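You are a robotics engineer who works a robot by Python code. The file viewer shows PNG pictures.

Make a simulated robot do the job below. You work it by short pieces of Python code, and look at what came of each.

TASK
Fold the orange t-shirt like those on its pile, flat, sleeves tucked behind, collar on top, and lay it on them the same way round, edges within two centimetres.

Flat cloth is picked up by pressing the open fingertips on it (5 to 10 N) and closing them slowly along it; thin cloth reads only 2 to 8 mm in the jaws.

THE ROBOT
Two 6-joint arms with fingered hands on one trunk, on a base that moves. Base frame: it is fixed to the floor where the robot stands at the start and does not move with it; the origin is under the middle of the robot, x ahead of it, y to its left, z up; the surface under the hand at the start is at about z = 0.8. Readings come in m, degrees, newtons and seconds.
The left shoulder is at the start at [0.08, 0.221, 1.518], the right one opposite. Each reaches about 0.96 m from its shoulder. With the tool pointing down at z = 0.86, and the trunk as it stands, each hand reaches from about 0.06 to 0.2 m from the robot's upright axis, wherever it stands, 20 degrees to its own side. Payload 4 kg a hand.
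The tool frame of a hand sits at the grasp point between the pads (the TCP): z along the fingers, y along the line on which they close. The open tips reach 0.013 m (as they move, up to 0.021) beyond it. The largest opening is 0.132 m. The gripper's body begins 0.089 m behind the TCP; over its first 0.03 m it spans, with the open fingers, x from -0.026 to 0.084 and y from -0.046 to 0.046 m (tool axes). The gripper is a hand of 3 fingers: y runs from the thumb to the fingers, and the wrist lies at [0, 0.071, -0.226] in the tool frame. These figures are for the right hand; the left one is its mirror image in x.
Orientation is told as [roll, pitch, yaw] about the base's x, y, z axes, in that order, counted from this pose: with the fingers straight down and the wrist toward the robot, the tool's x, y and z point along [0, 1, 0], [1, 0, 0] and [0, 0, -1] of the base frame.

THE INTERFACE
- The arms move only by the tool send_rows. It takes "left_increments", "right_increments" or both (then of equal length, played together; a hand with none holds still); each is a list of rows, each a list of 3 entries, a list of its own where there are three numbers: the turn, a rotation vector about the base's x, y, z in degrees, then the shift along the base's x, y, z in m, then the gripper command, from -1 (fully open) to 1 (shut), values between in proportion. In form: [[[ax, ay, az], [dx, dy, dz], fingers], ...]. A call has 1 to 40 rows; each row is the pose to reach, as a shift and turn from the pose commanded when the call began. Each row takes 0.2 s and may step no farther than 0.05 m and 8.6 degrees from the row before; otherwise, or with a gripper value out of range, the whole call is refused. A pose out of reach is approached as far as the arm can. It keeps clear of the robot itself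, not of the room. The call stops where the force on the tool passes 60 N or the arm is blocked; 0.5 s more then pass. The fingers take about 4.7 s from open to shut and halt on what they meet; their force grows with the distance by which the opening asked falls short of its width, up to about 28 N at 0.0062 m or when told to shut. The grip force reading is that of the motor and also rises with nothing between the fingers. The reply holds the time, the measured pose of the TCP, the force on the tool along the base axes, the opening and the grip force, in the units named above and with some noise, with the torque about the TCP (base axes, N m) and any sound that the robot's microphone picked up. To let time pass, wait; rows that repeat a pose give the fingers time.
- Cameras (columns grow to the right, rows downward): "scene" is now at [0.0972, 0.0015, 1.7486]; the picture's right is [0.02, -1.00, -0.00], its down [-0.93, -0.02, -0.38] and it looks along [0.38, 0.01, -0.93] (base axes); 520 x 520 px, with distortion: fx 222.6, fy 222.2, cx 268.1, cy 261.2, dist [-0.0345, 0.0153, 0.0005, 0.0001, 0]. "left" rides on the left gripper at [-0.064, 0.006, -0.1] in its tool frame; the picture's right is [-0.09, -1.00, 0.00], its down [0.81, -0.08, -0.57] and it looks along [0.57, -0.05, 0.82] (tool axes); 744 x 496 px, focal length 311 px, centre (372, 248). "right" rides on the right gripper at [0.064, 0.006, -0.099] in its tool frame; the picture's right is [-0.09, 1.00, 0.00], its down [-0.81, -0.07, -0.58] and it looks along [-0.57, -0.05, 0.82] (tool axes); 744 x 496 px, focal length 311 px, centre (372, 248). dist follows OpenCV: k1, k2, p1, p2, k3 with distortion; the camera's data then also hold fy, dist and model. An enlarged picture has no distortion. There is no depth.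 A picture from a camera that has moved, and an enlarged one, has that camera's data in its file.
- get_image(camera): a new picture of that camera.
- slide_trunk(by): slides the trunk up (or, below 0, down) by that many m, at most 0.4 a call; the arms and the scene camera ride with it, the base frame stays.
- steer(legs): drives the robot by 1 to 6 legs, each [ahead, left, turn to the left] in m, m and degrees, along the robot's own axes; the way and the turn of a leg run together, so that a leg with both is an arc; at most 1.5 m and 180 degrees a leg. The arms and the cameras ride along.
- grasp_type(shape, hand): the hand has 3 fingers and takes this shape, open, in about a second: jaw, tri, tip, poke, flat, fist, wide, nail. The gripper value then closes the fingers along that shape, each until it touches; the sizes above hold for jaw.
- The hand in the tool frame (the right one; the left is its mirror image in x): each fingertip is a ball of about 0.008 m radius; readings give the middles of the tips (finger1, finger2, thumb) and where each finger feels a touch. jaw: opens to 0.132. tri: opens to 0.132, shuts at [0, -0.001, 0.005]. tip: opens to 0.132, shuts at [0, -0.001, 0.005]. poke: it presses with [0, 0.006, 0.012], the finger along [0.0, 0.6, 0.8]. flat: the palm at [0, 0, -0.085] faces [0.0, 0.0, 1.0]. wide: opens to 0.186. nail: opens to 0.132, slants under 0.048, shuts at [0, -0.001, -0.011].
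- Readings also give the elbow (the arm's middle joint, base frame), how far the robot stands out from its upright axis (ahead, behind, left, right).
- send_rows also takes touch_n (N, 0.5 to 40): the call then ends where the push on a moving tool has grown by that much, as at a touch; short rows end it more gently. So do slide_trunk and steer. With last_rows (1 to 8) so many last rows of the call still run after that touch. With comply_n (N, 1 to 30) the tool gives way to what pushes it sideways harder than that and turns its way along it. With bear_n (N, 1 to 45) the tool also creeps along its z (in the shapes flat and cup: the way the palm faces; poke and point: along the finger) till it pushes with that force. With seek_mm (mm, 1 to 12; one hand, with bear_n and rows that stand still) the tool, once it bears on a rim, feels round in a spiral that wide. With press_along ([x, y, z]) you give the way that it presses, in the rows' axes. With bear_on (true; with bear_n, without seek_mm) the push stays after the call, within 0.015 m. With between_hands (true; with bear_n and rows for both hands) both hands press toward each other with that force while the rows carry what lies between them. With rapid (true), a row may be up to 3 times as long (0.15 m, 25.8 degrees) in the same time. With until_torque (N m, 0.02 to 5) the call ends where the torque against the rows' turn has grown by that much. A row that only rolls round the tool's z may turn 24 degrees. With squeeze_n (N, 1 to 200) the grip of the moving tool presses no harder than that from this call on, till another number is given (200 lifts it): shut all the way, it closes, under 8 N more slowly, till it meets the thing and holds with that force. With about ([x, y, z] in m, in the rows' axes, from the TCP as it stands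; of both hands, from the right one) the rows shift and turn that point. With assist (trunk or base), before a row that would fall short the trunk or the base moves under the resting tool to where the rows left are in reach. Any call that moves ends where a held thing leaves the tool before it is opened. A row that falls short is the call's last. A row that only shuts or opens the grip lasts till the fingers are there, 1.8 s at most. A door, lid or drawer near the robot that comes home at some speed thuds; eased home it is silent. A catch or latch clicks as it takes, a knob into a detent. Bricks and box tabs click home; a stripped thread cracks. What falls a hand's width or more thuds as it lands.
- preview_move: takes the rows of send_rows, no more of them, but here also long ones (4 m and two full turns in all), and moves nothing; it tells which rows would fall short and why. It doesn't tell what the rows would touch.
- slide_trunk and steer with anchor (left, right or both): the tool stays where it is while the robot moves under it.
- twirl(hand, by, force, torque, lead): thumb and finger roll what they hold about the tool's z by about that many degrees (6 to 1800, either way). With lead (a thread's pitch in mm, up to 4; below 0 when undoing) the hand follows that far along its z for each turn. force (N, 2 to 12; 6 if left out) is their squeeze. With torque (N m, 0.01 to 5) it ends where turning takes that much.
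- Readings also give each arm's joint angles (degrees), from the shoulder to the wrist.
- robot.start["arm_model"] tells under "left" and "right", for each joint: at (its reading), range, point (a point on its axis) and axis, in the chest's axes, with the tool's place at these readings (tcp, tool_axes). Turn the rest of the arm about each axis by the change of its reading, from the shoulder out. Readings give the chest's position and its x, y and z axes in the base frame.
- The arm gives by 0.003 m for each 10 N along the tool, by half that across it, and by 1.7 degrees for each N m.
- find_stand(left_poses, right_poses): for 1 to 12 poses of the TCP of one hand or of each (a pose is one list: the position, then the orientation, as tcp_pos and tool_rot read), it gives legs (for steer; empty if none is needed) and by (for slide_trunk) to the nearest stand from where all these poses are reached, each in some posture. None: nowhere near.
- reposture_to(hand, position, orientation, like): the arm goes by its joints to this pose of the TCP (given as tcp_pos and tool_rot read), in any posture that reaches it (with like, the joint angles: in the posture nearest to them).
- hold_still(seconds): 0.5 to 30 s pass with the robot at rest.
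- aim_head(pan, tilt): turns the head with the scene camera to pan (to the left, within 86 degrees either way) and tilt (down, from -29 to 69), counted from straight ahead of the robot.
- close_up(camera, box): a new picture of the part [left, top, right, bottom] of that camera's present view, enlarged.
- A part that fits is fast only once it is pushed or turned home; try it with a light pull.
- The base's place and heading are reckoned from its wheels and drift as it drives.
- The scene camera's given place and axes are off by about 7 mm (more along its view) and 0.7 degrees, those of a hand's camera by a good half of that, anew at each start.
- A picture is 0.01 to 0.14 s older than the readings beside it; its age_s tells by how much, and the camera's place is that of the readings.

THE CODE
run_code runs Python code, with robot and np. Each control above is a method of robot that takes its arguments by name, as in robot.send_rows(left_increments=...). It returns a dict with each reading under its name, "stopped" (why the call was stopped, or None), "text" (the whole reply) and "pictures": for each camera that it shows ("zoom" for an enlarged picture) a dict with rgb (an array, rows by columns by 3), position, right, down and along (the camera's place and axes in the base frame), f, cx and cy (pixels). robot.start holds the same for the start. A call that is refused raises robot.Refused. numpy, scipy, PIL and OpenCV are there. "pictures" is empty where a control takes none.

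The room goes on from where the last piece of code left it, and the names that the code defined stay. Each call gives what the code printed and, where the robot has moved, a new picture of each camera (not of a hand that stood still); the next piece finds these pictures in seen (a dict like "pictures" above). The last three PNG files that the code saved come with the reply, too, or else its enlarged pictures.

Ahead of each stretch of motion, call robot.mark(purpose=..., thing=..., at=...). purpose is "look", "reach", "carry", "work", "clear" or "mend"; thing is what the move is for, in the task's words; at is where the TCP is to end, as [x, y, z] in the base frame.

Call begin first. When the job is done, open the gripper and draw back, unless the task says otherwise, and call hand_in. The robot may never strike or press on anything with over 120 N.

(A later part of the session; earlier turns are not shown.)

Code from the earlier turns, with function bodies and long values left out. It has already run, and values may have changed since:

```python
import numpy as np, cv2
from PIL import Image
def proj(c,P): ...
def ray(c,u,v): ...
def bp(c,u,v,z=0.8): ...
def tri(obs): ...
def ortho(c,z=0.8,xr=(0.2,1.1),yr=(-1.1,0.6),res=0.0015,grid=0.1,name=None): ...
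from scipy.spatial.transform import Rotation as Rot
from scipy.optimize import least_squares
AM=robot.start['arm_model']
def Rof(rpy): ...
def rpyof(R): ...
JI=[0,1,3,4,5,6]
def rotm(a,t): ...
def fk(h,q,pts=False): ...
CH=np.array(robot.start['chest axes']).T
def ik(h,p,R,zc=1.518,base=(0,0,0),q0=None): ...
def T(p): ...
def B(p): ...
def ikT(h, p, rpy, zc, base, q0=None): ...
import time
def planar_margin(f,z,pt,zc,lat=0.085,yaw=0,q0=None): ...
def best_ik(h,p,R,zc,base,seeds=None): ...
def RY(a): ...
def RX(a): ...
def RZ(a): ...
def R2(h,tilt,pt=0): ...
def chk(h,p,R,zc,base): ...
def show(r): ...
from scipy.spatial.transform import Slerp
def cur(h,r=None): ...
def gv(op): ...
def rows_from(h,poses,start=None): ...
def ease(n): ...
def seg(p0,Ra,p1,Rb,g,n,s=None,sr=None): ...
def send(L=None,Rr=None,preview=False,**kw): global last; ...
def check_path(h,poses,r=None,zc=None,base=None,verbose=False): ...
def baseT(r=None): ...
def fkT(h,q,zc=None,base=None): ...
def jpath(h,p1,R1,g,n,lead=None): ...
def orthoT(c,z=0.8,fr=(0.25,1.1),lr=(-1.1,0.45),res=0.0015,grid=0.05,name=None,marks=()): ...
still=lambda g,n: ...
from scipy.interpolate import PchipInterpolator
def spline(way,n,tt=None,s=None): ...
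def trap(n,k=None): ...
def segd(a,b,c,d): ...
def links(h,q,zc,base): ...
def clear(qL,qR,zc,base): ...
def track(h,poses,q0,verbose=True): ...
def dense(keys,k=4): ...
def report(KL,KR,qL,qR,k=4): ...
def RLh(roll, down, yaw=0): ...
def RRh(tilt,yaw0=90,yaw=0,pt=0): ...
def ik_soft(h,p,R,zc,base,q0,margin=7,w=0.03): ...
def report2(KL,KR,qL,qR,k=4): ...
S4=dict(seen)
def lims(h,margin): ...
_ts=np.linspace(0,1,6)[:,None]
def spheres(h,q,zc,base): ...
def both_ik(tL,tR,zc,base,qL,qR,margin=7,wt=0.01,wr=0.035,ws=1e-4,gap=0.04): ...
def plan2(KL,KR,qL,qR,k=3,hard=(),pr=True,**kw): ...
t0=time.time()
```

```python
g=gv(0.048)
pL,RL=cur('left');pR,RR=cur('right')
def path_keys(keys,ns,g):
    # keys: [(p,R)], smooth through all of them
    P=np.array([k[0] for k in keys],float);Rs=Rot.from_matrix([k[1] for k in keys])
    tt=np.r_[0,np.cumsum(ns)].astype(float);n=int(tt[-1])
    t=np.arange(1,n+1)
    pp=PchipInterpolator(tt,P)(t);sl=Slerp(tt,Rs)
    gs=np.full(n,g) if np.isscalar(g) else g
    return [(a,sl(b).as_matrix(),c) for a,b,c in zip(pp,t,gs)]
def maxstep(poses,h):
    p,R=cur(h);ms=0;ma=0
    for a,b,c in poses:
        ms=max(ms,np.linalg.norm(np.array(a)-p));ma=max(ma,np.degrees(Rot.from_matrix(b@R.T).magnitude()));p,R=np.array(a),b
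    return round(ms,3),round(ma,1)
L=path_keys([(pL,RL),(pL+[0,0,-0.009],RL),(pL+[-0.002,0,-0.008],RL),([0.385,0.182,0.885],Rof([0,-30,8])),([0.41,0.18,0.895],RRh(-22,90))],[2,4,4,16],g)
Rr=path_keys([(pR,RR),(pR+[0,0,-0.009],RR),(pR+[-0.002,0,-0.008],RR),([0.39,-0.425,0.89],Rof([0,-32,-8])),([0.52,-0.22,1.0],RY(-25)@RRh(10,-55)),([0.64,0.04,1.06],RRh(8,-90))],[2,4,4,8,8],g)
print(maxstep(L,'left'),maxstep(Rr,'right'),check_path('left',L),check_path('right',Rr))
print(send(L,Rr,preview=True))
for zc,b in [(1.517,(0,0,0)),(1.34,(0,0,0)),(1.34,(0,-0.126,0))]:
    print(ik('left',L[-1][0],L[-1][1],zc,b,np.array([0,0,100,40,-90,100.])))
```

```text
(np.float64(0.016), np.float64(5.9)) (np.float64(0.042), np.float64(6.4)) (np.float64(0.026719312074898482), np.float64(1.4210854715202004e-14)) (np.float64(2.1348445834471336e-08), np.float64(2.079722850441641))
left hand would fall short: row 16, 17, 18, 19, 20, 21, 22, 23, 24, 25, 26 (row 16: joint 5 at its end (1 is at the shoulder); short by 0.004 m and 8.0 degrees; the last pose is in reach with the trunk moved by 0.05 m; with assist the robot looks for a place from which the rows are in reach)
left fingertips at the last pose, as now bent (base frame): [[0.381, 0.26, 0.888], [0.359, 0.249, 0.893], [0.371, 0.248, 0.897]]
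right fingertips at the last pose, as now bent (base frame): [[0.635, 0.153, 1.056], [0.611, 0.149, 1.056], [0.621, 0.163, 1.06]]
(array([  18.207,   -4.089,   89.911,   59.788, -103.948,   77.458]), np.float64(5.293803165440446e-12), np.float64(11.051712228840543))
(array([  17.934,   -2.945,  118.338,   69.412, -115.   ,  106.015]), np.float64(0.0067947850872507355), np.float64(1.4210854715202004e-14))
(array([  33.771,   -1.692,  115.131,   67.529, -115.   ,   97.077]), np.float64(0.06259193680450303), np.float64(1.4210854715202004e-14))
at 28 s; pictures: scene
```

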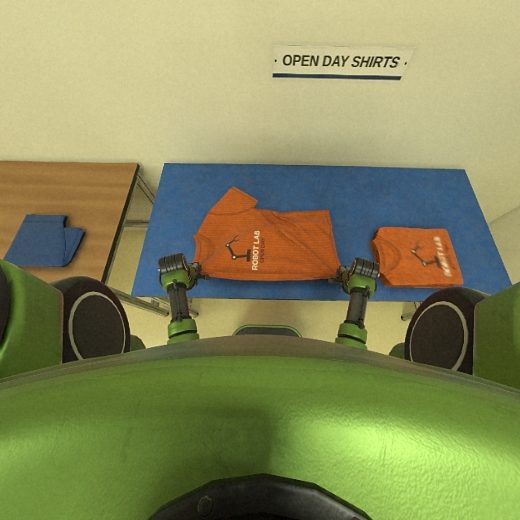

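```python
RhL=RY(-25)@RRh(0,90)
for zc,b in [(1.517,(0,-0.126,0)),(1.517,(0,0,0)),(1.34,(0,0,0))]:
    q,e,mg=ik('left',[0.40,0.18,0.885],RhL,zc,b,np.array([0,0,100,40,-90,100.]));print(q.round(0),e,mg,clear(q,np.array([-21,30,60,40,-70,100.]),zc,b))
L=path_keys([(pL,RL),(pL+[0,0,-0.009],RL),(pL+[-0.002,0,-0.008],RL),([0.385,0.182,0.875],RY(-32)@Rof([0,0,8])),([0.40,0.18,0.885],RhL)],[2,4,4,16],g)
print(maxstep(L,'left'),check_path('left',L))
txt=send(L,Rr,preview=True);print(txt)
```

```text
[ 35. -16. 103.  46. -93.  46.] 1.575159566864231e-13 21.57038830509417 (np.float64(0.254), np.float64(-0.004), np.float64(0.154))
[  8. -23. 108.  45. -73.  64.] 4.55294666663937e-11 39.29998325096943 (np.float64(0.17), np.float64(0.021), np.float64(0.154))
[  8. -21. 136.  43. -95.  85.] 4.082394401334899e-10 10.806099438743416 (np.float64(0.173), np.float64(0.01), np.float64(0.059))
(np.float64(0.013), np.float64(5.1)) (np.float64(5.606115502031028e-09), np.float64(12.22861957406306))
every row is in reach
left fingertips at the last pose, as now bent (base frame): [[0.372, 0.26, 0.886], [0.35, 0.248, 0.878], [0.361, 0.246, 0.885]]
right fingertips at the last pose, as now bent (base frame): [[0.635, 0.153, 1.056], [0.611, 0.149, 1.056], [0.621, 0.163, 1.06]]
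at 28 s; pictures: scene
```

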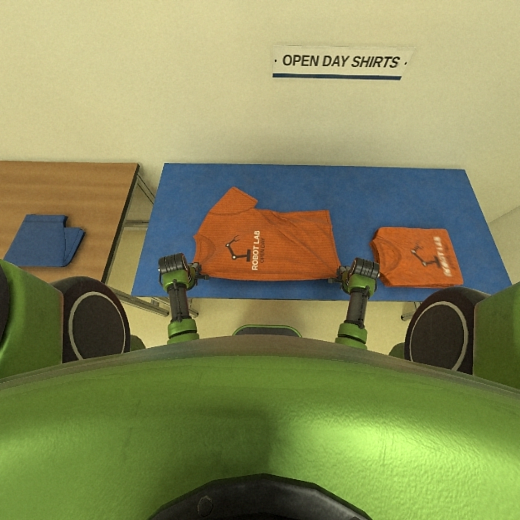

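```python
robot.mark(purpose='reach',thing='orange t-shirt',at=B([0.64,0.175,0.883]).tolist())
send(L,Rr)
ZS=robot.close_up(camera='scene',box=[175,160,355,340])['pictures']['zoom']
a=orthoT(ZS,0.805,(0.25,1.1),(-0.55,0.35),0.001,name='s.png')
```

```text
left T [0.4   0.18  0.885] rpyT [-24.9  -0.1  89.8] F [-1.9 -2.  -0.6] open 0.0488 g 0.1 q [ 34. -16. 103.  46. -93.  46.]
right T [0.639 0.041 1.06 ] rpyT [ -0.1   8.1 -90.4] F [ 0.4 -0.9 -0.2] open 0.0488 g 0.1 q [-27.  43.  54.  43. -75. 114.]
base T [ 0.002 -0.126] -0.1 chest z 1.5174 t 33.9 stopped None
at 34 s; pictures: scene, right, left, s.png
```

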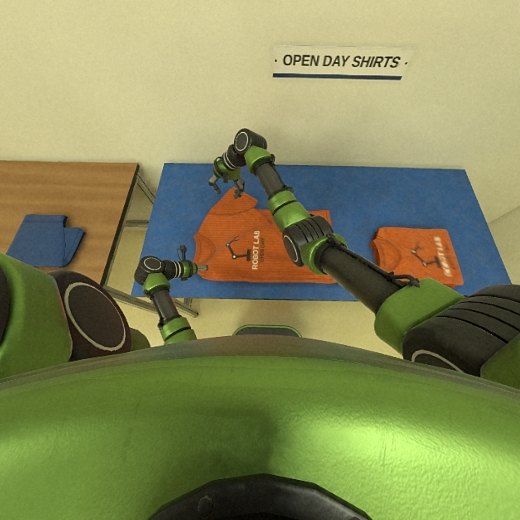

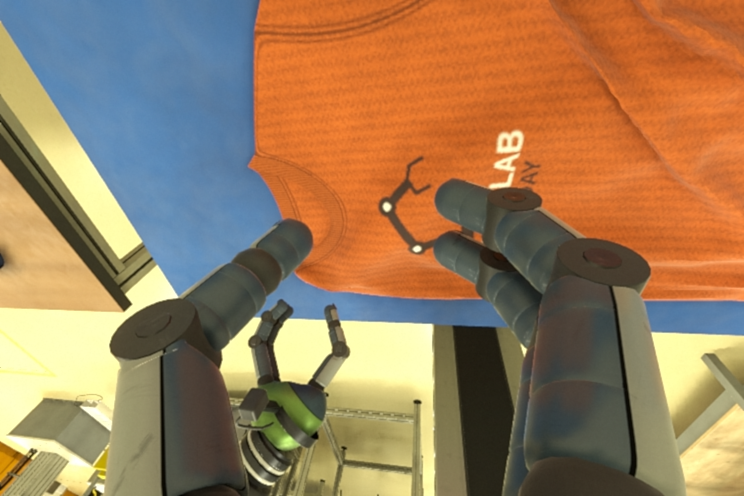

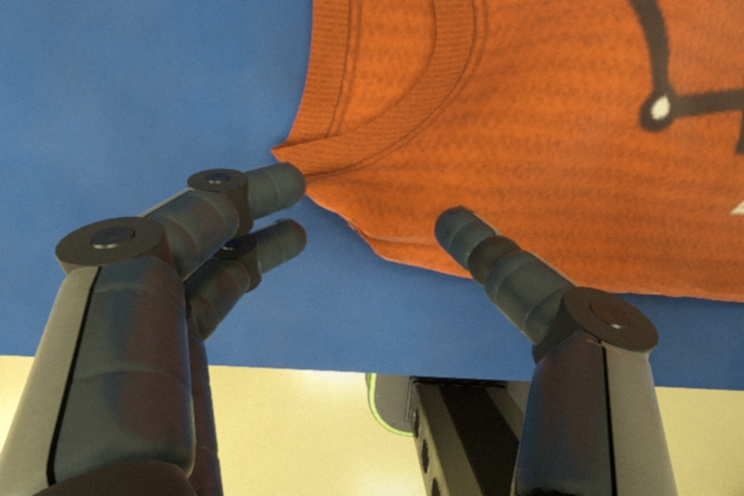

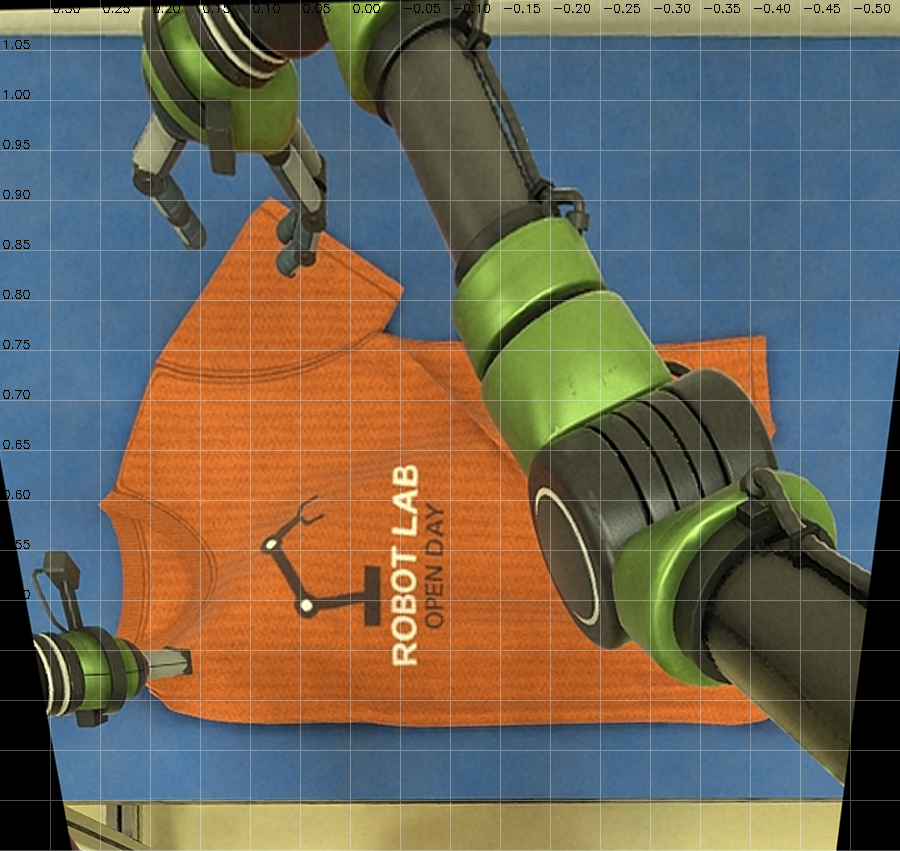

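```python
robot.mark(purpose='reach',thing='orange t-shirt',at=B([0.64,0.167,0.885]).tolist())
last=robot.steer(legs=[[0.0,0.126,0]],anchor='left');show(last)
last=robot.slide_trunk(by=-0.175,anchor='left');show(last)
```

```text
left T [0.399 0.182 0.885] rpyT [-24.9  -0.1  89.9] F [-3.1 -1.3 -0.5] open 0.0488 g 0.0 q [  7. -23. 108.  45. -73.  64.]
right T [0.639 0.169 1.06 ] rpyT [  0.    8.1 -90.2] F [ 0.5  0.3 -0.5] open 0.0488 g 0.1 q [-27.  43.  54.  43. -75. 114.]
base T [0.001 0.003] 0.1 chest z 1.5174 t 37.4 stopped None
left T [0.399 0.182 0.885] rpyT [-24.9  -0.1  90. ] F [-2.7 -1.5 -0.4] open 0.0488 g 0.0 q [  7. -21. 136.  43. -95.  85.]
right T [0.639 0.169 0.885] rpyT [  0.    8.1 -90.2] F [ 0.3 -0.5 -0.3] open 0.0488 g 0.1 q [-27.  43.  54.  43. -75. 114.]
base T [0.001 0.003] 0.1 chest z 1.342 t 40.6 stopped None
at 41 s; pictures: scene, right
```

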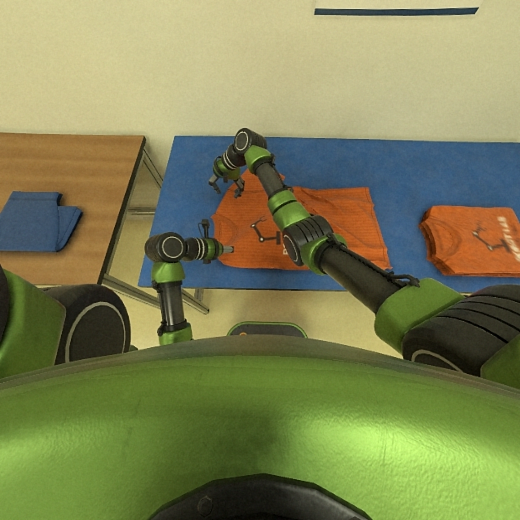

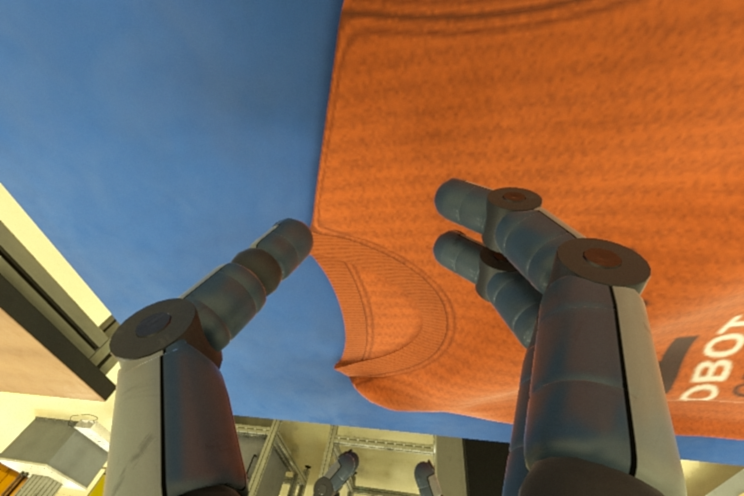

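```python
cl=robot.get_image(camera='left')['pictures']['left'];cr=seen['right']
def tipsT(h,p,R,op):
    s=1 if h=='right' else -1
    return [np.array(p)+R@np.array(t) for t in ([0.012,op/2+0.008,0.005],[-0.012,op/2+0.008,0.005],[0,-op/2-0.009,0.004])]
mk=tipsT('left',[0.405,0.165,0.815],RRh(0,90),0.048)+tipsT('right',[0.645,0.168,0.815],RRh(0,-90),0.048)
a=orthoT(cl,0.808,(0.32,0.76),(0.03,0.3),0.0006,marks=mk)
b=orthoT(cr,0.804,(0.32,0.76),(0.03,0.3),0.0006,marks=mk)
Image.fromarray(np.hstack([a,b])).save('s.png')
```

```text
at 41 s; pictures: s.png
```

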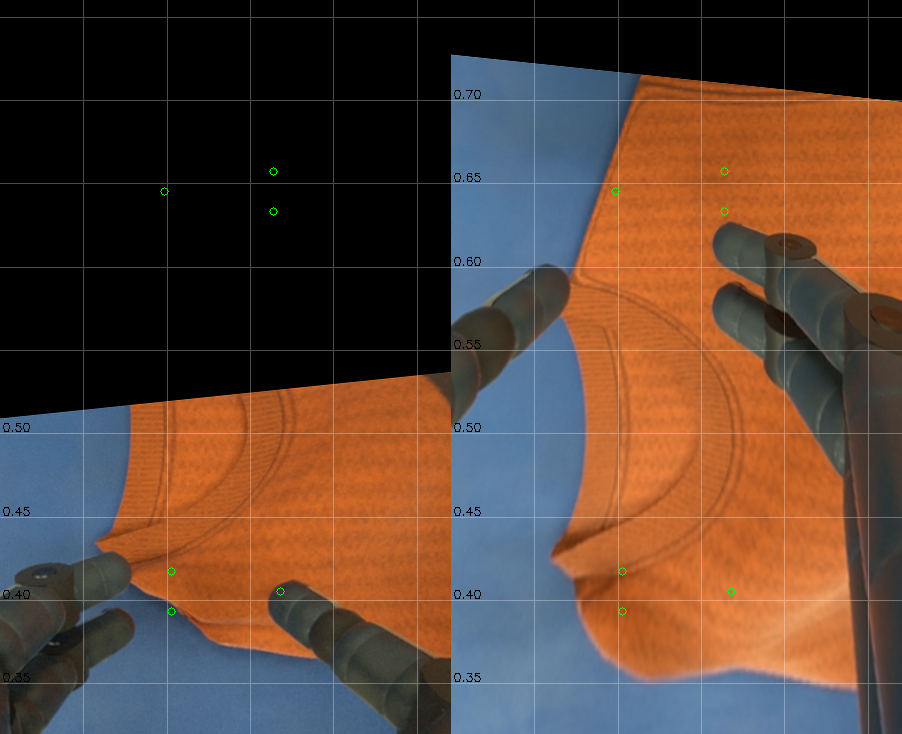

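```python
g=gv(0.038)
pL,RL=cur('left');pR,RR=cur('right')
s=ease(8)
L=seg(pL,RL,[0.412,0.171,0.826],RRh(0,95),g,8,sr=s**1.3)
Rr=seg(pR,RR,[0.645,0.175,0.822],RRh(0,-90),g,8)
print(check_path('left',L),check_path('right',Rr))
txt=send(L,Rr,preview=True);print(txt)
if txt.startswith('every'):
    robot.mark(purpose='reach',thing='orange t-shirt',at=B([0.412,0.171,0.817]).tolist())
    send(L,Rr)
    last=robot.send_rows(left_increments=still(g,6),right_increments=still(g,6),bear_n=7);show(last)
```

```text
(np.float64(8.470921380301173e-09), np.float64(10.407661306470771)) (np.float64(6.227113902135673e-09), np.float64(25.56767063479894))
every row is in reach
left fingertips at the last pose, as now bent (base frame): [[0.377, 0.277, 0.82], [0.353, 0.271, 0.82], [0.383, 0.21, 0.821]]
right fingertips at the last pose, as now bent (base frame): [[0.62, 0.26, 0.817], [0.596, 0.256, 0.817], [0.596, 0.322, 0.818]]
left T [0.411 0.171 0.825] rpyT [-0.1  0.1 94.7] F [-1.8 -0.9  0.2] open 0.0386 g 0.0 q [   3.   -7.  118.   42. -105.  105.]
right T [0.645 0.175 0.821] rpyT [  0.1   0.  -90.1] F [ 0.  -0.4 -0.1] open 0.039 g 0.1 q [-30.  52.  29.  38. -64. 108.]
base T [0.001 0.003] 0.1 chest z 1.3419 t 43.6 stopped None
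left T [0.412 0.171 0.819] rpyT [-0.3  0.4 94.8] F [-1.1 -0.8  6.7] open 0.0371 g 0.0 q [   3.   -7.  117.   42. -104.  104.]
right T [0.646 0.175 0.816] rpyT [  0.2  -0.1 -90.2] F [-1.8 -1.5  8.4] open 0.0371 g 0.0 q [-30.  54.  23.  39. -61. 105.]
base T [0.001 0.003] 0.1 chest z 1.342 t 45.6 stopped None
at 46 s; pictures: scene, right, left
```

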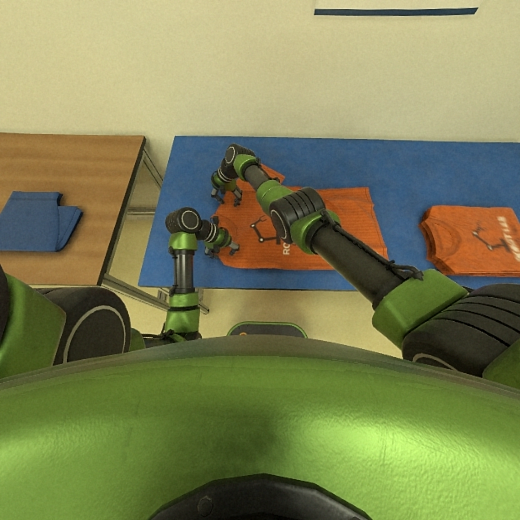

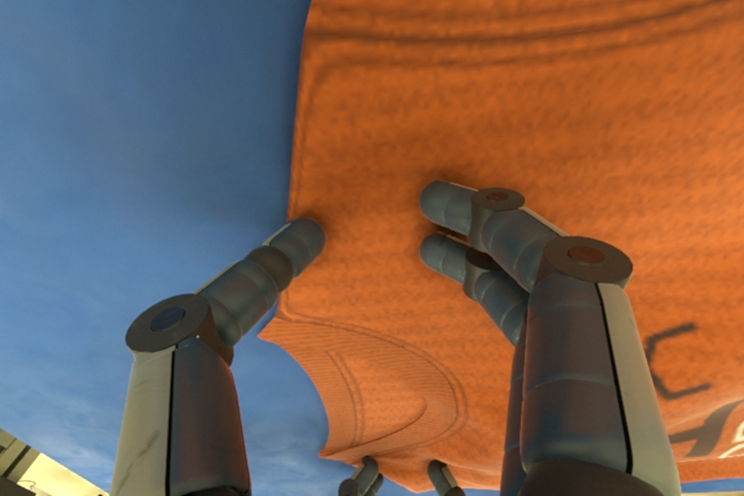

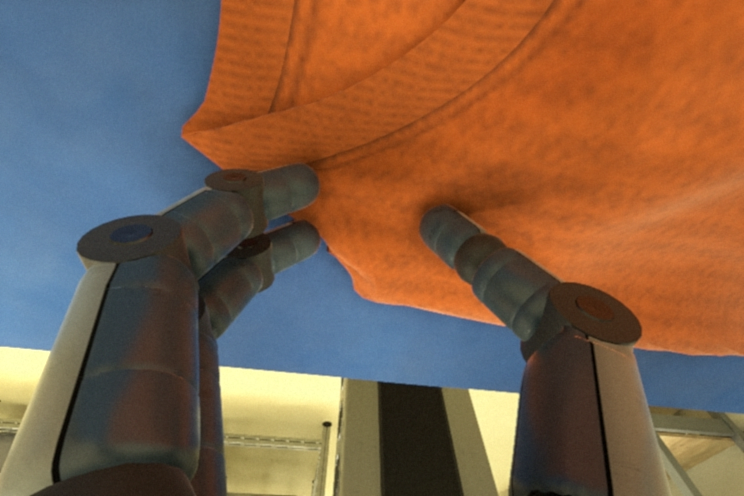

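```python
robot.mark(purpose='work',thing='orange t-shirt',at=B([0.412,0.171,0.817]).tolist())
gs=list(np.linspace(g,1,8)[1:])+[1]
last=robot.send_rows(left_increments=still(gs,0),right_increments=still(gs,0),bear_n=7);show(last)
print(last['left_fingertips'],last['right_fingertips'])
robot.close_up(camera='right',box=[280,150,460,300])
robot.close_up(camera='left',box=[280,150,460,300])
```

```text
left T [0.412 0.171 0.814] rpyT [-0.2  0.1 94.7] F [-0.9 -1.   7.5] open 0.0086 g 28.5 q [   3.   -7.  116.   41. -103.  103.]
right T [0.646 0.175 0.813] rpyT [  0.1   0.  -90.2] F [-0.5 -1.6  6.5] open 0.0097 g 28.2 q [-30.  55.  22.  40. -61. 104.]
base T [0.001 0.003] 0.1 chest z 1.342 t 49.8 stopped None
[[-0.0123, 0.006, 0.0036], [0.0116, 0.0087, 0.0035], [0.0003, -0.0055, 0.0]] [[0.0118, 0.0079, 0.0032], [-0.0116, 0.0084, 0.0026], [-0.0003, -0.0067, 0.0012]]
at 50 s; pictures: scene, right, left, 067_zoom.png, 068_zoom.png
```

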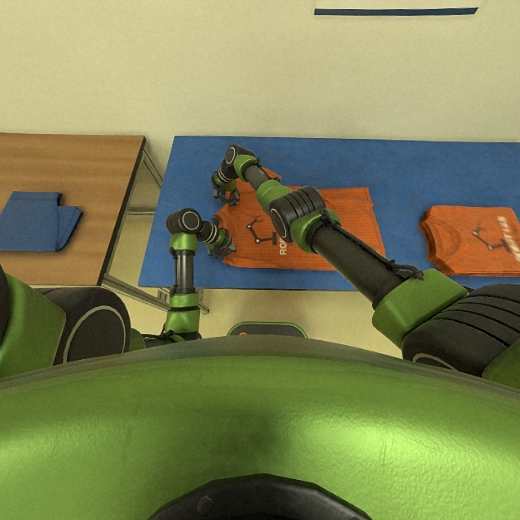

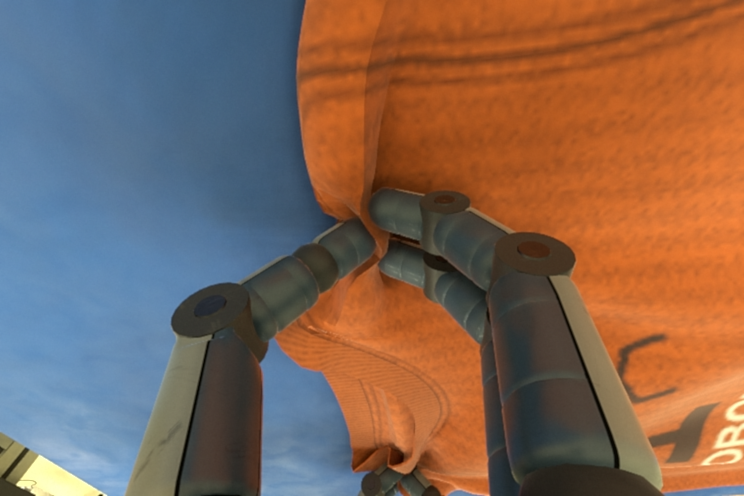

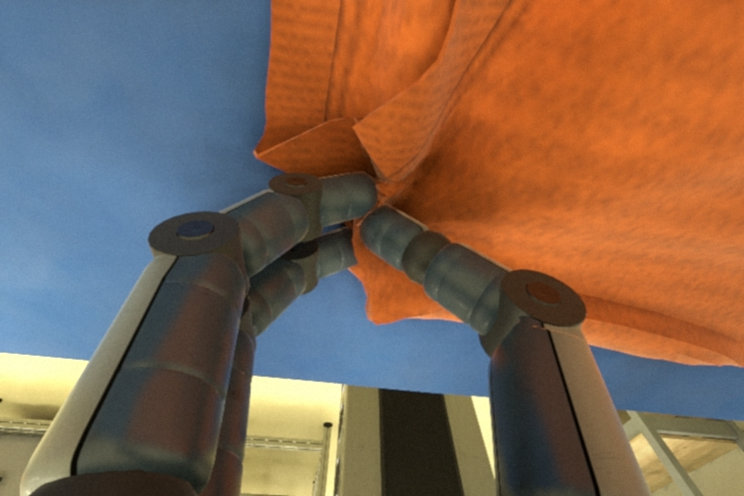

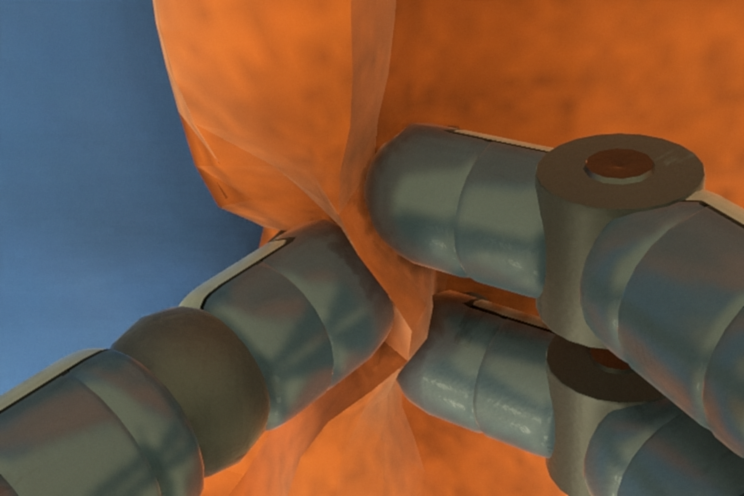

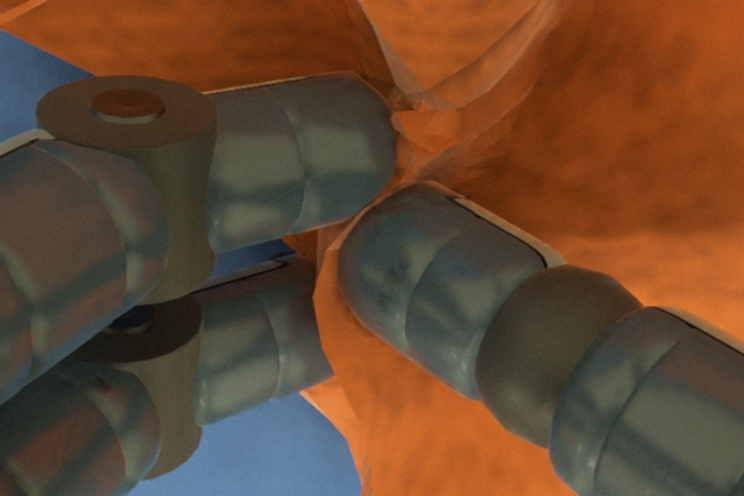

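```python
def plan_rows(KL,KR,n,g=1,s=None,hard_end=False,pr=True,**kw):
    # KL,KR: [(p,R)] from the present pose on; smooth, evenly paced rows with joint margins and clearance
    PL=np.array([k[0] for k in KL],float);PR=np.array([k[0] for k in KR],float)
    d=np.maximum(np.linalg.norm(np.diff(PL,axis=0),axis=1),np.linalg.norm(np.diff(PR,axis=0),axis=1))
    da=[max(Rot.from_matrix(K[i+1][1]@K[i][1].T).magnitude() for K in (KL,KR)) for i in range(len(KL)-1)]
    d=np.maximum(d,0.25*np.array(da));tt=np.r_[0,np.cumsum(d)]/d.sum();tt[-1]=1
    s=np.clip(trap(n) if s is None else s,0,1)
    pl=PchipInterpolator(tt,PL)(s);pr_=PchipInterpolator(tt,PR)(s)
    sl=Slerp(tt,Rot.from_matrix([k[1] for k in KL]));sr=Slerp(tt,Rot.from_matrix([k[1] for k in KR]))
    qL=np.array(last['left_joint angles'])[JI];qR=np.array(last['right_joint angles'])[JI]
    zc=last['chest position'][2];b=baseT();L=[];Rr=[];O=[]
    gL,gR=(g,g) if not isinstance(g,tuple) else g
    gL=np.full(n,gL) if np.isscalar(gL) else gL;gR=np.full(n,gR) if np.isscalar(gR) else gR
    for i in range(n):
        w=1+(10*s[i]**6 if hard_end else 0)+6*(1-s[i])**12
        tl,tr=sl(s[i]).as_matrix(),sr(s[i]).as_matrix()
        o=both_ik((pl[i],tl,w),(pr_[i],tr,w),zc,b,qL,qR,**kw);qL,qR=o['qL'],o['qR'];O.append(o)
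        L.append((pl[i],o['RL'],gL[i]));Rr.append((pr_[i],o['RR'],gR[i]))
    if hard_end: L[-1]=(pl[-1],KL[-1][1],gL[-1]);Rr[-1]=(pr_[-1],KR[-1][1],gR[-1])
    if pr: print('e%.4f aa%.3f tt%.3f zmin%.3f'%(max(o['e'] for o in O),min(o['aa'] for o in O),min(o['tt'] for o in O),min(o['zmin'] for o in O)),'dev',np.abs([o['dL'] for o in O]).max(0).round(0),np.abs([o['dR'] for o in O]).max(0).round(0),'end',qL.round(0),qR.round(0),maxstep(L,'left'),maxstep(Rr,'right'))
    return L,Rr
KL=[cur('left'),([0.416,0.165,0.85],RRh(-3,94)),([0.44,0.07,1.05],RRh(-25,90)),([0.455,0.13,1.28],RRh(-45,90)),([0.455,0.27,1.49],RRh(-60,90))]
KR=[cur('right'),([0.644,0.168,0.85],RRh(3,-90)),([0.665,0.07,1.05],RRh(20,-90)),([0.68,0.13,1.28],RRh(45,-90)),([0.68,0.27,1.49],RRh(58,-90))]
L,Rr=plan_rows(KL,KR,34)
txt=send(L,Rr,preview=True);print(txt)
```

```text
e0.0010 aa0.089 tt0.031 zmin0.840 dev [10.  2.  2.] [1. 0. 0.] end [ 37.  60. 105. 131. -81. 165.] [-23.  85.  48.  80. -67. 133.] (np.float64(0.03), np.float64(4.8)) (np.float64(0.03), np.float64(3.0))
every row is in reach
left fingertips at the last pose, as now bent (base frame): [[0.41, 0.35, 1.481], [0.387, 0.347, 1.478], [0.398, 0.347, 1.491]]
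right fingertips at the last pose, as now bent (base frame): [[0.631, 0.39, 1.479], [0.607, 0.385, 1.478], [0.618, 0.394, 1.492]]
at 50 s; pictures: scene
```

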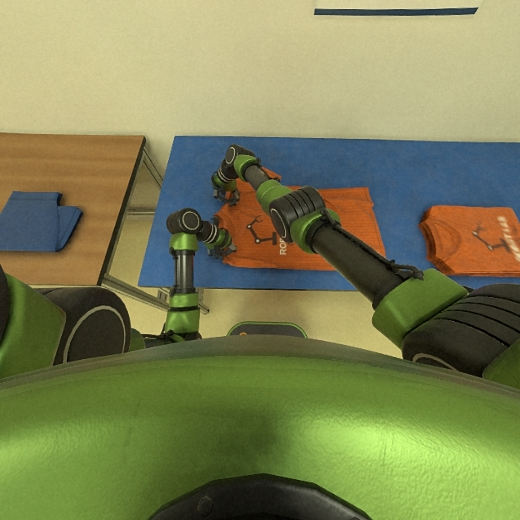

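```python
robot.mark(purpose='work',thing='orange t-shirt',at=B([0.455,0.27,1.49]).tolist())
send(L,Rr)
print(last['left_fingertips'],last['right_fingertips'])
robot.close_up(camera='scene',box=[60,20,320,300])
```

```text
left T [0.455 0.27  1.487] rpyT [-5.8 68.6 83.9] F [-6.2 -3.4  0.6] open 0.007 g 27.7 q [ 37.  60. 106. 131. -81. 166.]
right T [0.679 0.27  1.487] rpyT [  0.7  58.4 -89.4] F [ 0.1 -2.6 -4.7] open 0.009 g 28.0 q [-23.  84.  51.  80. -68. 134.]
base T [0.001 0.003] 0.1 chest z 1.3419 t 57.9 stopped None
[[-0.0123, 0.006, 0.0036], [0.0116, 0.0087, 0.0035], [0.0001, -0.0037, -0.0002]] [[0.0121, 0.006, 0.0032], [-0.0119, 0.0061, 0.0032], [0.0, -0.0058, 0.0]]
at 58 s; pictures: scene, right, left, 073_zoom.png
```

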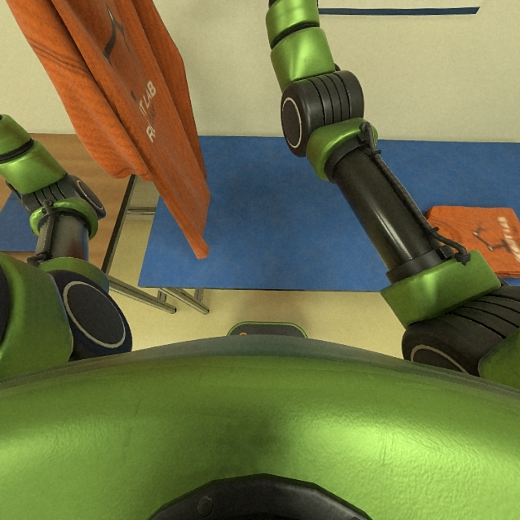

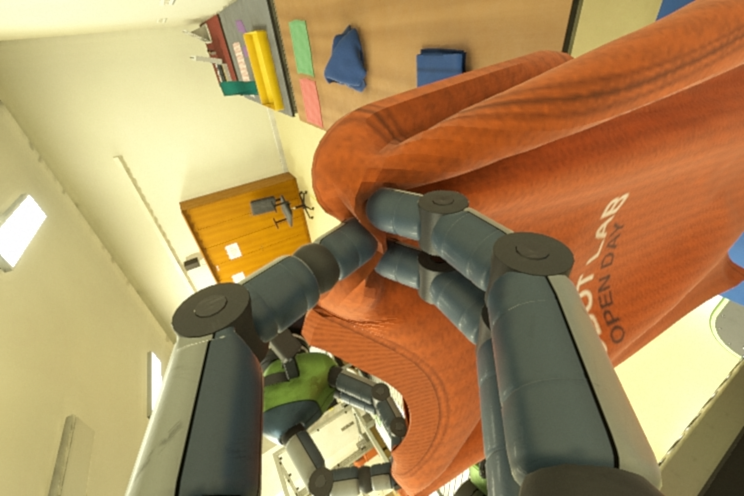

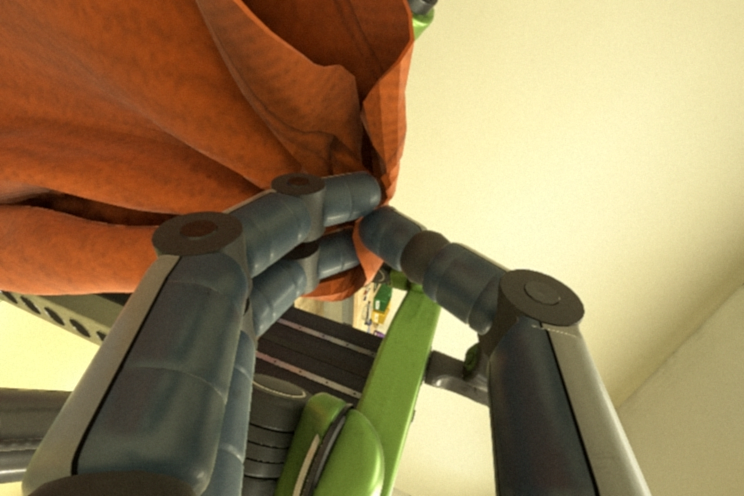

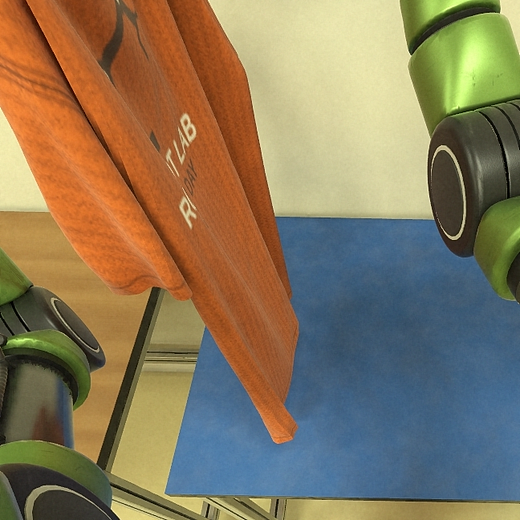

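```python
KL=[cur('left'),([0.45,0.05,1.28],RRh(-48,90)),([0.445,-0.18,1.06],RRh(-35,90)),([0.44,-0.36,0.88],RRh(-30,90)),([0.44,-0.40,0.835],RRh(-28,90))]
KR=[cur('right'),([0.677,0.05,1.28],RRh(50,-90)),([0.674,-0.18,1.06],RRh(40,-90)),([0.67,-0.36,0.88],RRh(33,-90)),([0.67,-0.40,0.835],RRh(32,-90))]
L,Rr=plan_rows(KL,KR,36)
txt=send(L,Rr,preview=True);print(txt)
if txt.startswith('every'):
    robot.mark(purpose='work',thing='orange t-shirt',at=B([0.44,-0.40,0.835]).tolist())
    send(L,Rr)
    ZS=robot.close_up(camera='scene',box=[170,100,440,330])['pictures']['zoom']
    a=orthoT(ZS,0.805,(0.25,1.1),(-0.6,0.4),0.001,name='s.png')
```

```text
e0.0006 aa0.041 tt0.022 zmin0.852 dev [5. 0. 1.] [20.  5.  6.] end [-52.  34.  53.  58. -42. 113.] [  27.   55.   22.   47. -100.   62.] (np.float64(0.034), np.float64(3.7)) (np.float64(0.034), np.float64(5.2))
every row is in reach
left fingertips at the last pose, as now bent (base frame): [[0.517, -0.307, 0.829], [0.493, -0.31, 0.829], [0.506, -0.316, 0.837]]
right fingertips at the last pose, as now bent (base frame): [[0.745, -0.274, 0.831], [0.721, -0.278, 0.83], [0.731, -0.265, 0.836]]
left T [ 0.439 -0.4    0.835] rpyT [ 0.2 27.6 90. ] F [-3.1 -2.8 -0.2] open 0.007 g 28.5 q [-52.  34.  55.  58. -43. 114.]
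right T [ 0.671 -0.403  0.834] rpyT [  1.8  11.5 -90.9] F [ 0.3 -0.7  0.1] open 0.009 g 28.4 q [  27.   55.   22.   46. -100.   62.]
base T [0.001 0.003] 0.1 chest z 1.3419 t 67.8 stopped None
at 68 s; pictures: scene, right, left, s.png
```

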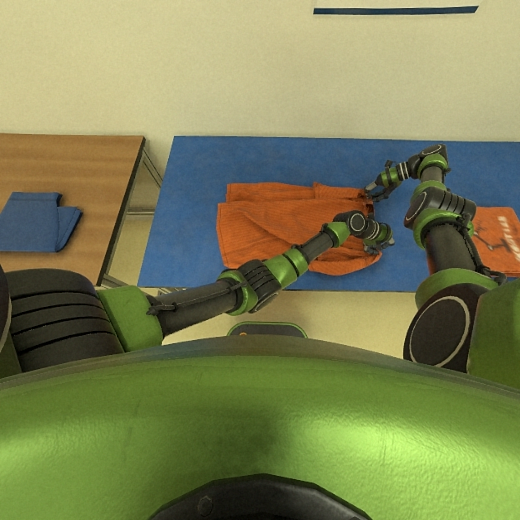

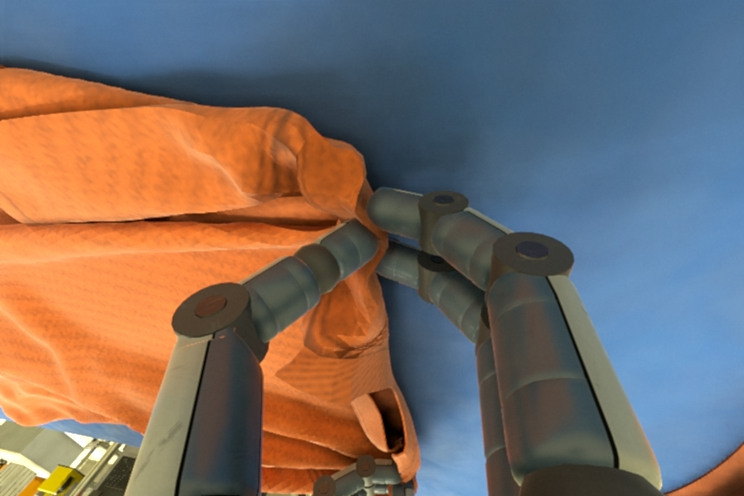

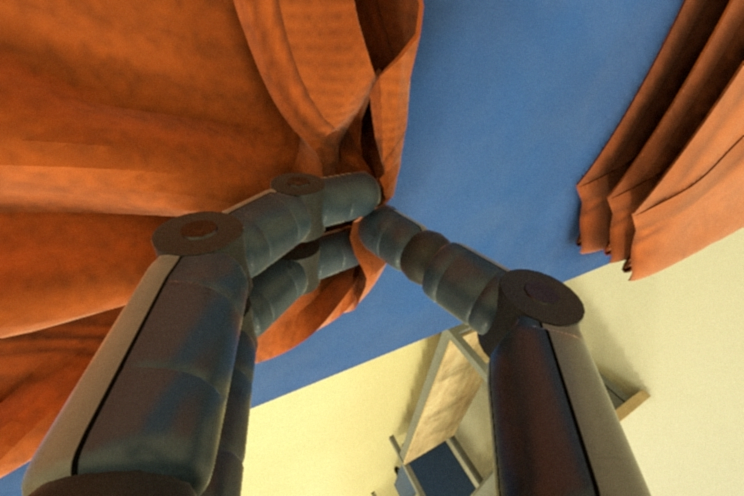

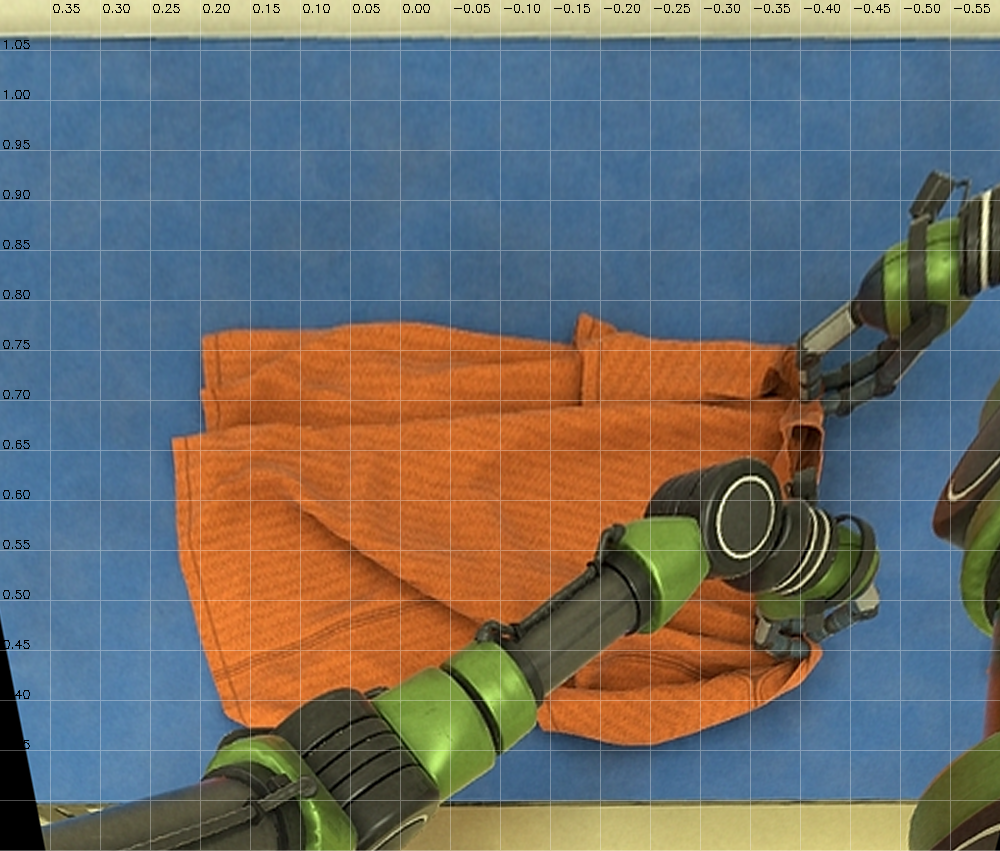

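```python
g=gv(0.04)
pL,RL=cur('left');pR,RR=cur('right')
L0=[(pL+[0,0,-0.003*min(i,1)],RL,g) for i in range(6)];R0_=[(pR+[0,0,-0.003*min(i,1)],RR,g) for i in range(6)]
KL=[cur('left'),([0.44,-0.40,0.89],RRh(-32,90)),([0.44,-0.15,0.97],RRh(-30,90)),([0.44,0.22,0.95],RY(-20)@RRh(-25,90))]
KR=[cur('right'),([0.67,-0.41,0.89],RRh(25,-90)),([0.58,-0.38,0.95],RRh(30,-90)),([0.45,-0.24,0.95],RY(-20)@RRh(25,-90))]
L,Rr=plan_rows(KL,KR,24,g=g)
L=L0+L;Rr=R0_+Rr
txt=send(L,Rr,preview=True);print(txt)
if txt.startswith('every'):
    robot.mark(purpose='clear',thing='orange t-shirt',at=B([0.44,0.22,0.95]).tolist())
    send(L,Rr)
    ZS=robot.close_up(camera='scene',box=[190,110,420,320])['pictures']['zoom']
    a=orthoT(ZS,0.808,(0.25,0.9),(-0.55,0.35),0.0009,name='s.png')
```

```text
e0.0050 aa0.081 tt0.024 zmin0.856 dev [16.  5.  3.] [27. 16. 17.] end [  20.   -8.  134.   59. -108.   93.] [  21.   -7.  135.   53. -108.   91.] (np.float64(0.048), np.float64(5.2)) (np.float64(0.021), np.float64(14.2))
every row is in reach
left fingertips at the last pose, as now bent (base frame): [[0.404, 0.305, 0.951], [0.383, 0.3, 0.941], [0.394, 0.293, 0.951]]
right fingertips at the last pose, as now bent (base frame): [[0.498, -0.157, 0.953], [0.476, -0.158, 0.943], [0.484, -0.145, 0.952]]
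Traceback (most recent call last):
  File "code41", line 12, in <module>
    send(L,Rr)
    ~~~~^^^^^^
  File "code11", line 28, in send
    last=robot.send_rows(**a,**kw);show(last);return last
Refused: row 13 steps farther than a row can; nothing moved
at 68 s; pictures: scene
```

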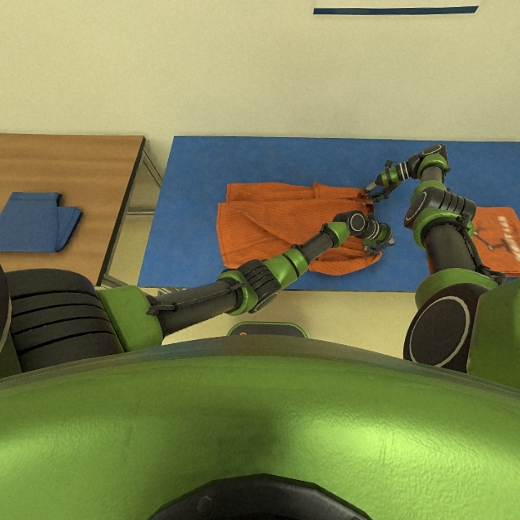

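```python
KL=[cur('left'),([0.44,-0.40,0.89],RRh(-32,90)),([0.44,-0.15,0.97],RY(-10)@RRh(-32,90)),([0.45,0.22,0.94],RY(-25)@RRh(-25,90))]
KR=[cur('right'),([0.67,-0.40,0.885],RY(-15)@RRh(25,-90)),([0.59,-0.34,0.93],RY(-28)@RRh(32,-90)),([0.46,-0.22,0.94],RY(-28)@RRh(25,-90))]
L,Rr=plan_rows(KL,KR,24,g=g)
L=L0+L;Rr=R0_+Rr
def go(L,Rr,purpose,thing='orange t-shirt',hand='left',**kw):
    for h,P in (('left',L),('right',Rr)):
        if P is not None:
            a,b=maxstep(P,h)
            if a>0.05 or b>8.5: print('step too big',h,a,b);return False
    txt=send(L,Rr,preview=True)
    if not txt.startswith('every'): print(txt);return False
    P=L if (hand=='left' and L is not None) else Rr
    robot.mark(purpose=purpose,thing=thing,at=B(P[-1][0]).tolist())
    send(L,Rr,**kw);return True
def look(fr=(0.25,0.95),lr=(-0.55,0.35),z=0.808,res=0.0009,marks=(),name='s.png'):
    c=robot.get_image(camera='scene')['pictures']['scene']
    uv=proj(c,np.array([B([f,l,z]) for f in fr for l in lr]))
    x0,y0=np.clip(uv.min(0)-3,0,519);x1,y1=np.clip(uv.max(0)+3,0,519)
    Zc=robot.close_up(camera='scene',box=[int(x0),int(y0),int(x1),int(y1)])['pictures']['zoom']
    orthoT(Zc,z,fr,lr,res,name=name,marks=marks);return Zc
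if go(L,Rr,'clear'): ZS=look()
```

```text
e0.0072 aa0.049 tt0.019 zmin0.855 dev [12.  2.  2.] [20.  4. 19.] end [  22.   -7.  130.   63. -108.   86.] [  24.   -6.  128.   66. -108.   83.] (np.float64(0.05), np.float64(4.0)) (np.float64(0.02), np.float64(29.4))
step too big right 0.02 29.4
at 68 s; pictures: none, as the robot has not moved
```

```python
def jspline(h,keys,ns,g,q_seed=None,margin=7,s=None,pr=True):
    zc=last['chest position'][2];b=baseT()
    q=np.array(last[h+'_joint angles'])[JI];Q=[q]
    for p,R in keys:
        q,e,a,Ra=ik_soft(h,p,R,zc,b,q.copy(),margin=margin,w=0.02);Q.append(q)
        if pr:print(h,q.round(0),'e%.4f a%.0f'%(e,a))
    tt=np.r_[0,np.cumsum(ns)].astype(float);n=int(tt[-1])
    s=trap(n,3) if s is None else s
    QQ=PchipInterpolator(tt,np.array(Q))(s*tt[-1])
    pc,Rc=cur(h);pm,Rm=fkT(h,Q[0]);out=[]
    gs=np.full(n,g) if np.isscalar(g) else g
    for i,q in enumerate(QQ):
        p,R=fkT(h,q);out.append((p+(pc-pm)*(1-s[i]),R,gs[i]))
    return out,QQ
def clr(QL,QR):
    zc=last['chest position'][2];b=baseT();aa=tt=zz=9
    for a,c in zip(QL,QR):
        A_=spheres('left',a,zc,b);C_=spheres('right',c,zc,b)
        aa=min(aa,(np.linalg.norm(A_[0][:,None]-C_[0][None],axis=2)-A_[1][:,None]-C_[1][None]).min())
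        P=np.vstack([A_[0],C_[0]]);rr=np.r_[A_[1],C_[1]]
        tt=min(tt,(np.linalg.norm(P[:,:2]-np.array(b[:2]),axis=1)-rr-0.15).min());zz=min(zz,(P[:,2]-rr).min())
    return 'aa%.3f tt%.3f zmin%.3f'%(aa,tt,zz)
L,QL=jspline('left',[([0.44,-0.40,0.89],RRh(-32,90)),([0.44,-0.15,0.97],RY(-10)@RRh(-32,90)),([0.45,0.22,0.94],RY(-25)@RRh(-25,90))],[4,9,13],g)
Rr,QR=jspline('right',[([0.67,-0.40,0.885],RY(-15)@RRh(25,-90)),([0.46,-0.22,0.94],RY(-28)@RRh(25,-90))],[5,21],g)
print(clr(QL,QR),maxstep(L,'left'),maxstep(Rr,'right'));print(np.array([p for p,R,_ in Rr])[::3])
L=L0+L;Rr=R0_+Rr
if go(L,Rr,'clear'): ZS=look()
```

```text
left [-51.  32.  65.  57. -46. 119.] e0.0000 a0
left [-30.   6. 116.  56. -73. 122.] e0.0000 a0
left [  28.   -7.  126.   74. -108.   85.] e0.0002 a7
right [  32.   55.   22.   62. -108.   57.] e0.0006 a6
right [  29.   -6.  124.   75. -108.   81.] e0.0001 a6
aa0.069 tt0.023 zmin0.856 (np.float64(0.042), np.float64(3.5)) (np.float64(0.038), np.float64(4.7))
[[ 0.671 -0.403  0.836]
 [ 0.669 -0.404  0.867]
 [ 0.675 -0.399  0.887]
 [ 0.681 -0.391  0.891]
 [ 0.678 -0.379  0.887]
 [ 0.659 -0.359  0.882]
 [ 0.618 -0.325  0.882]
 [ 0.548 -0.276  0.9  ]
 [ 0.469 -0.225  0.935]]
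left T [0.451 0.22  0.94 ] rpyT [-29.8  22.   84.6] F [-3.9 -2.5  0.3] open 0.0413 g 0.0 q [  28.   -7.  126.   74. -108.   84.]
right T [ 0.459 -0.217  0.942] rpyT [ 32.7  21.9 -82.5] F [ 0.6 -1.1 -1.5] open 0.041 g 0.0 q [  28.   -6.  124.   75. -108.   81.]
base T [0.001 0.003] 0.1 chest z 1.3419 t 76.1 stopped None
at 76 s; pictures: scene, right, left, s.png
```

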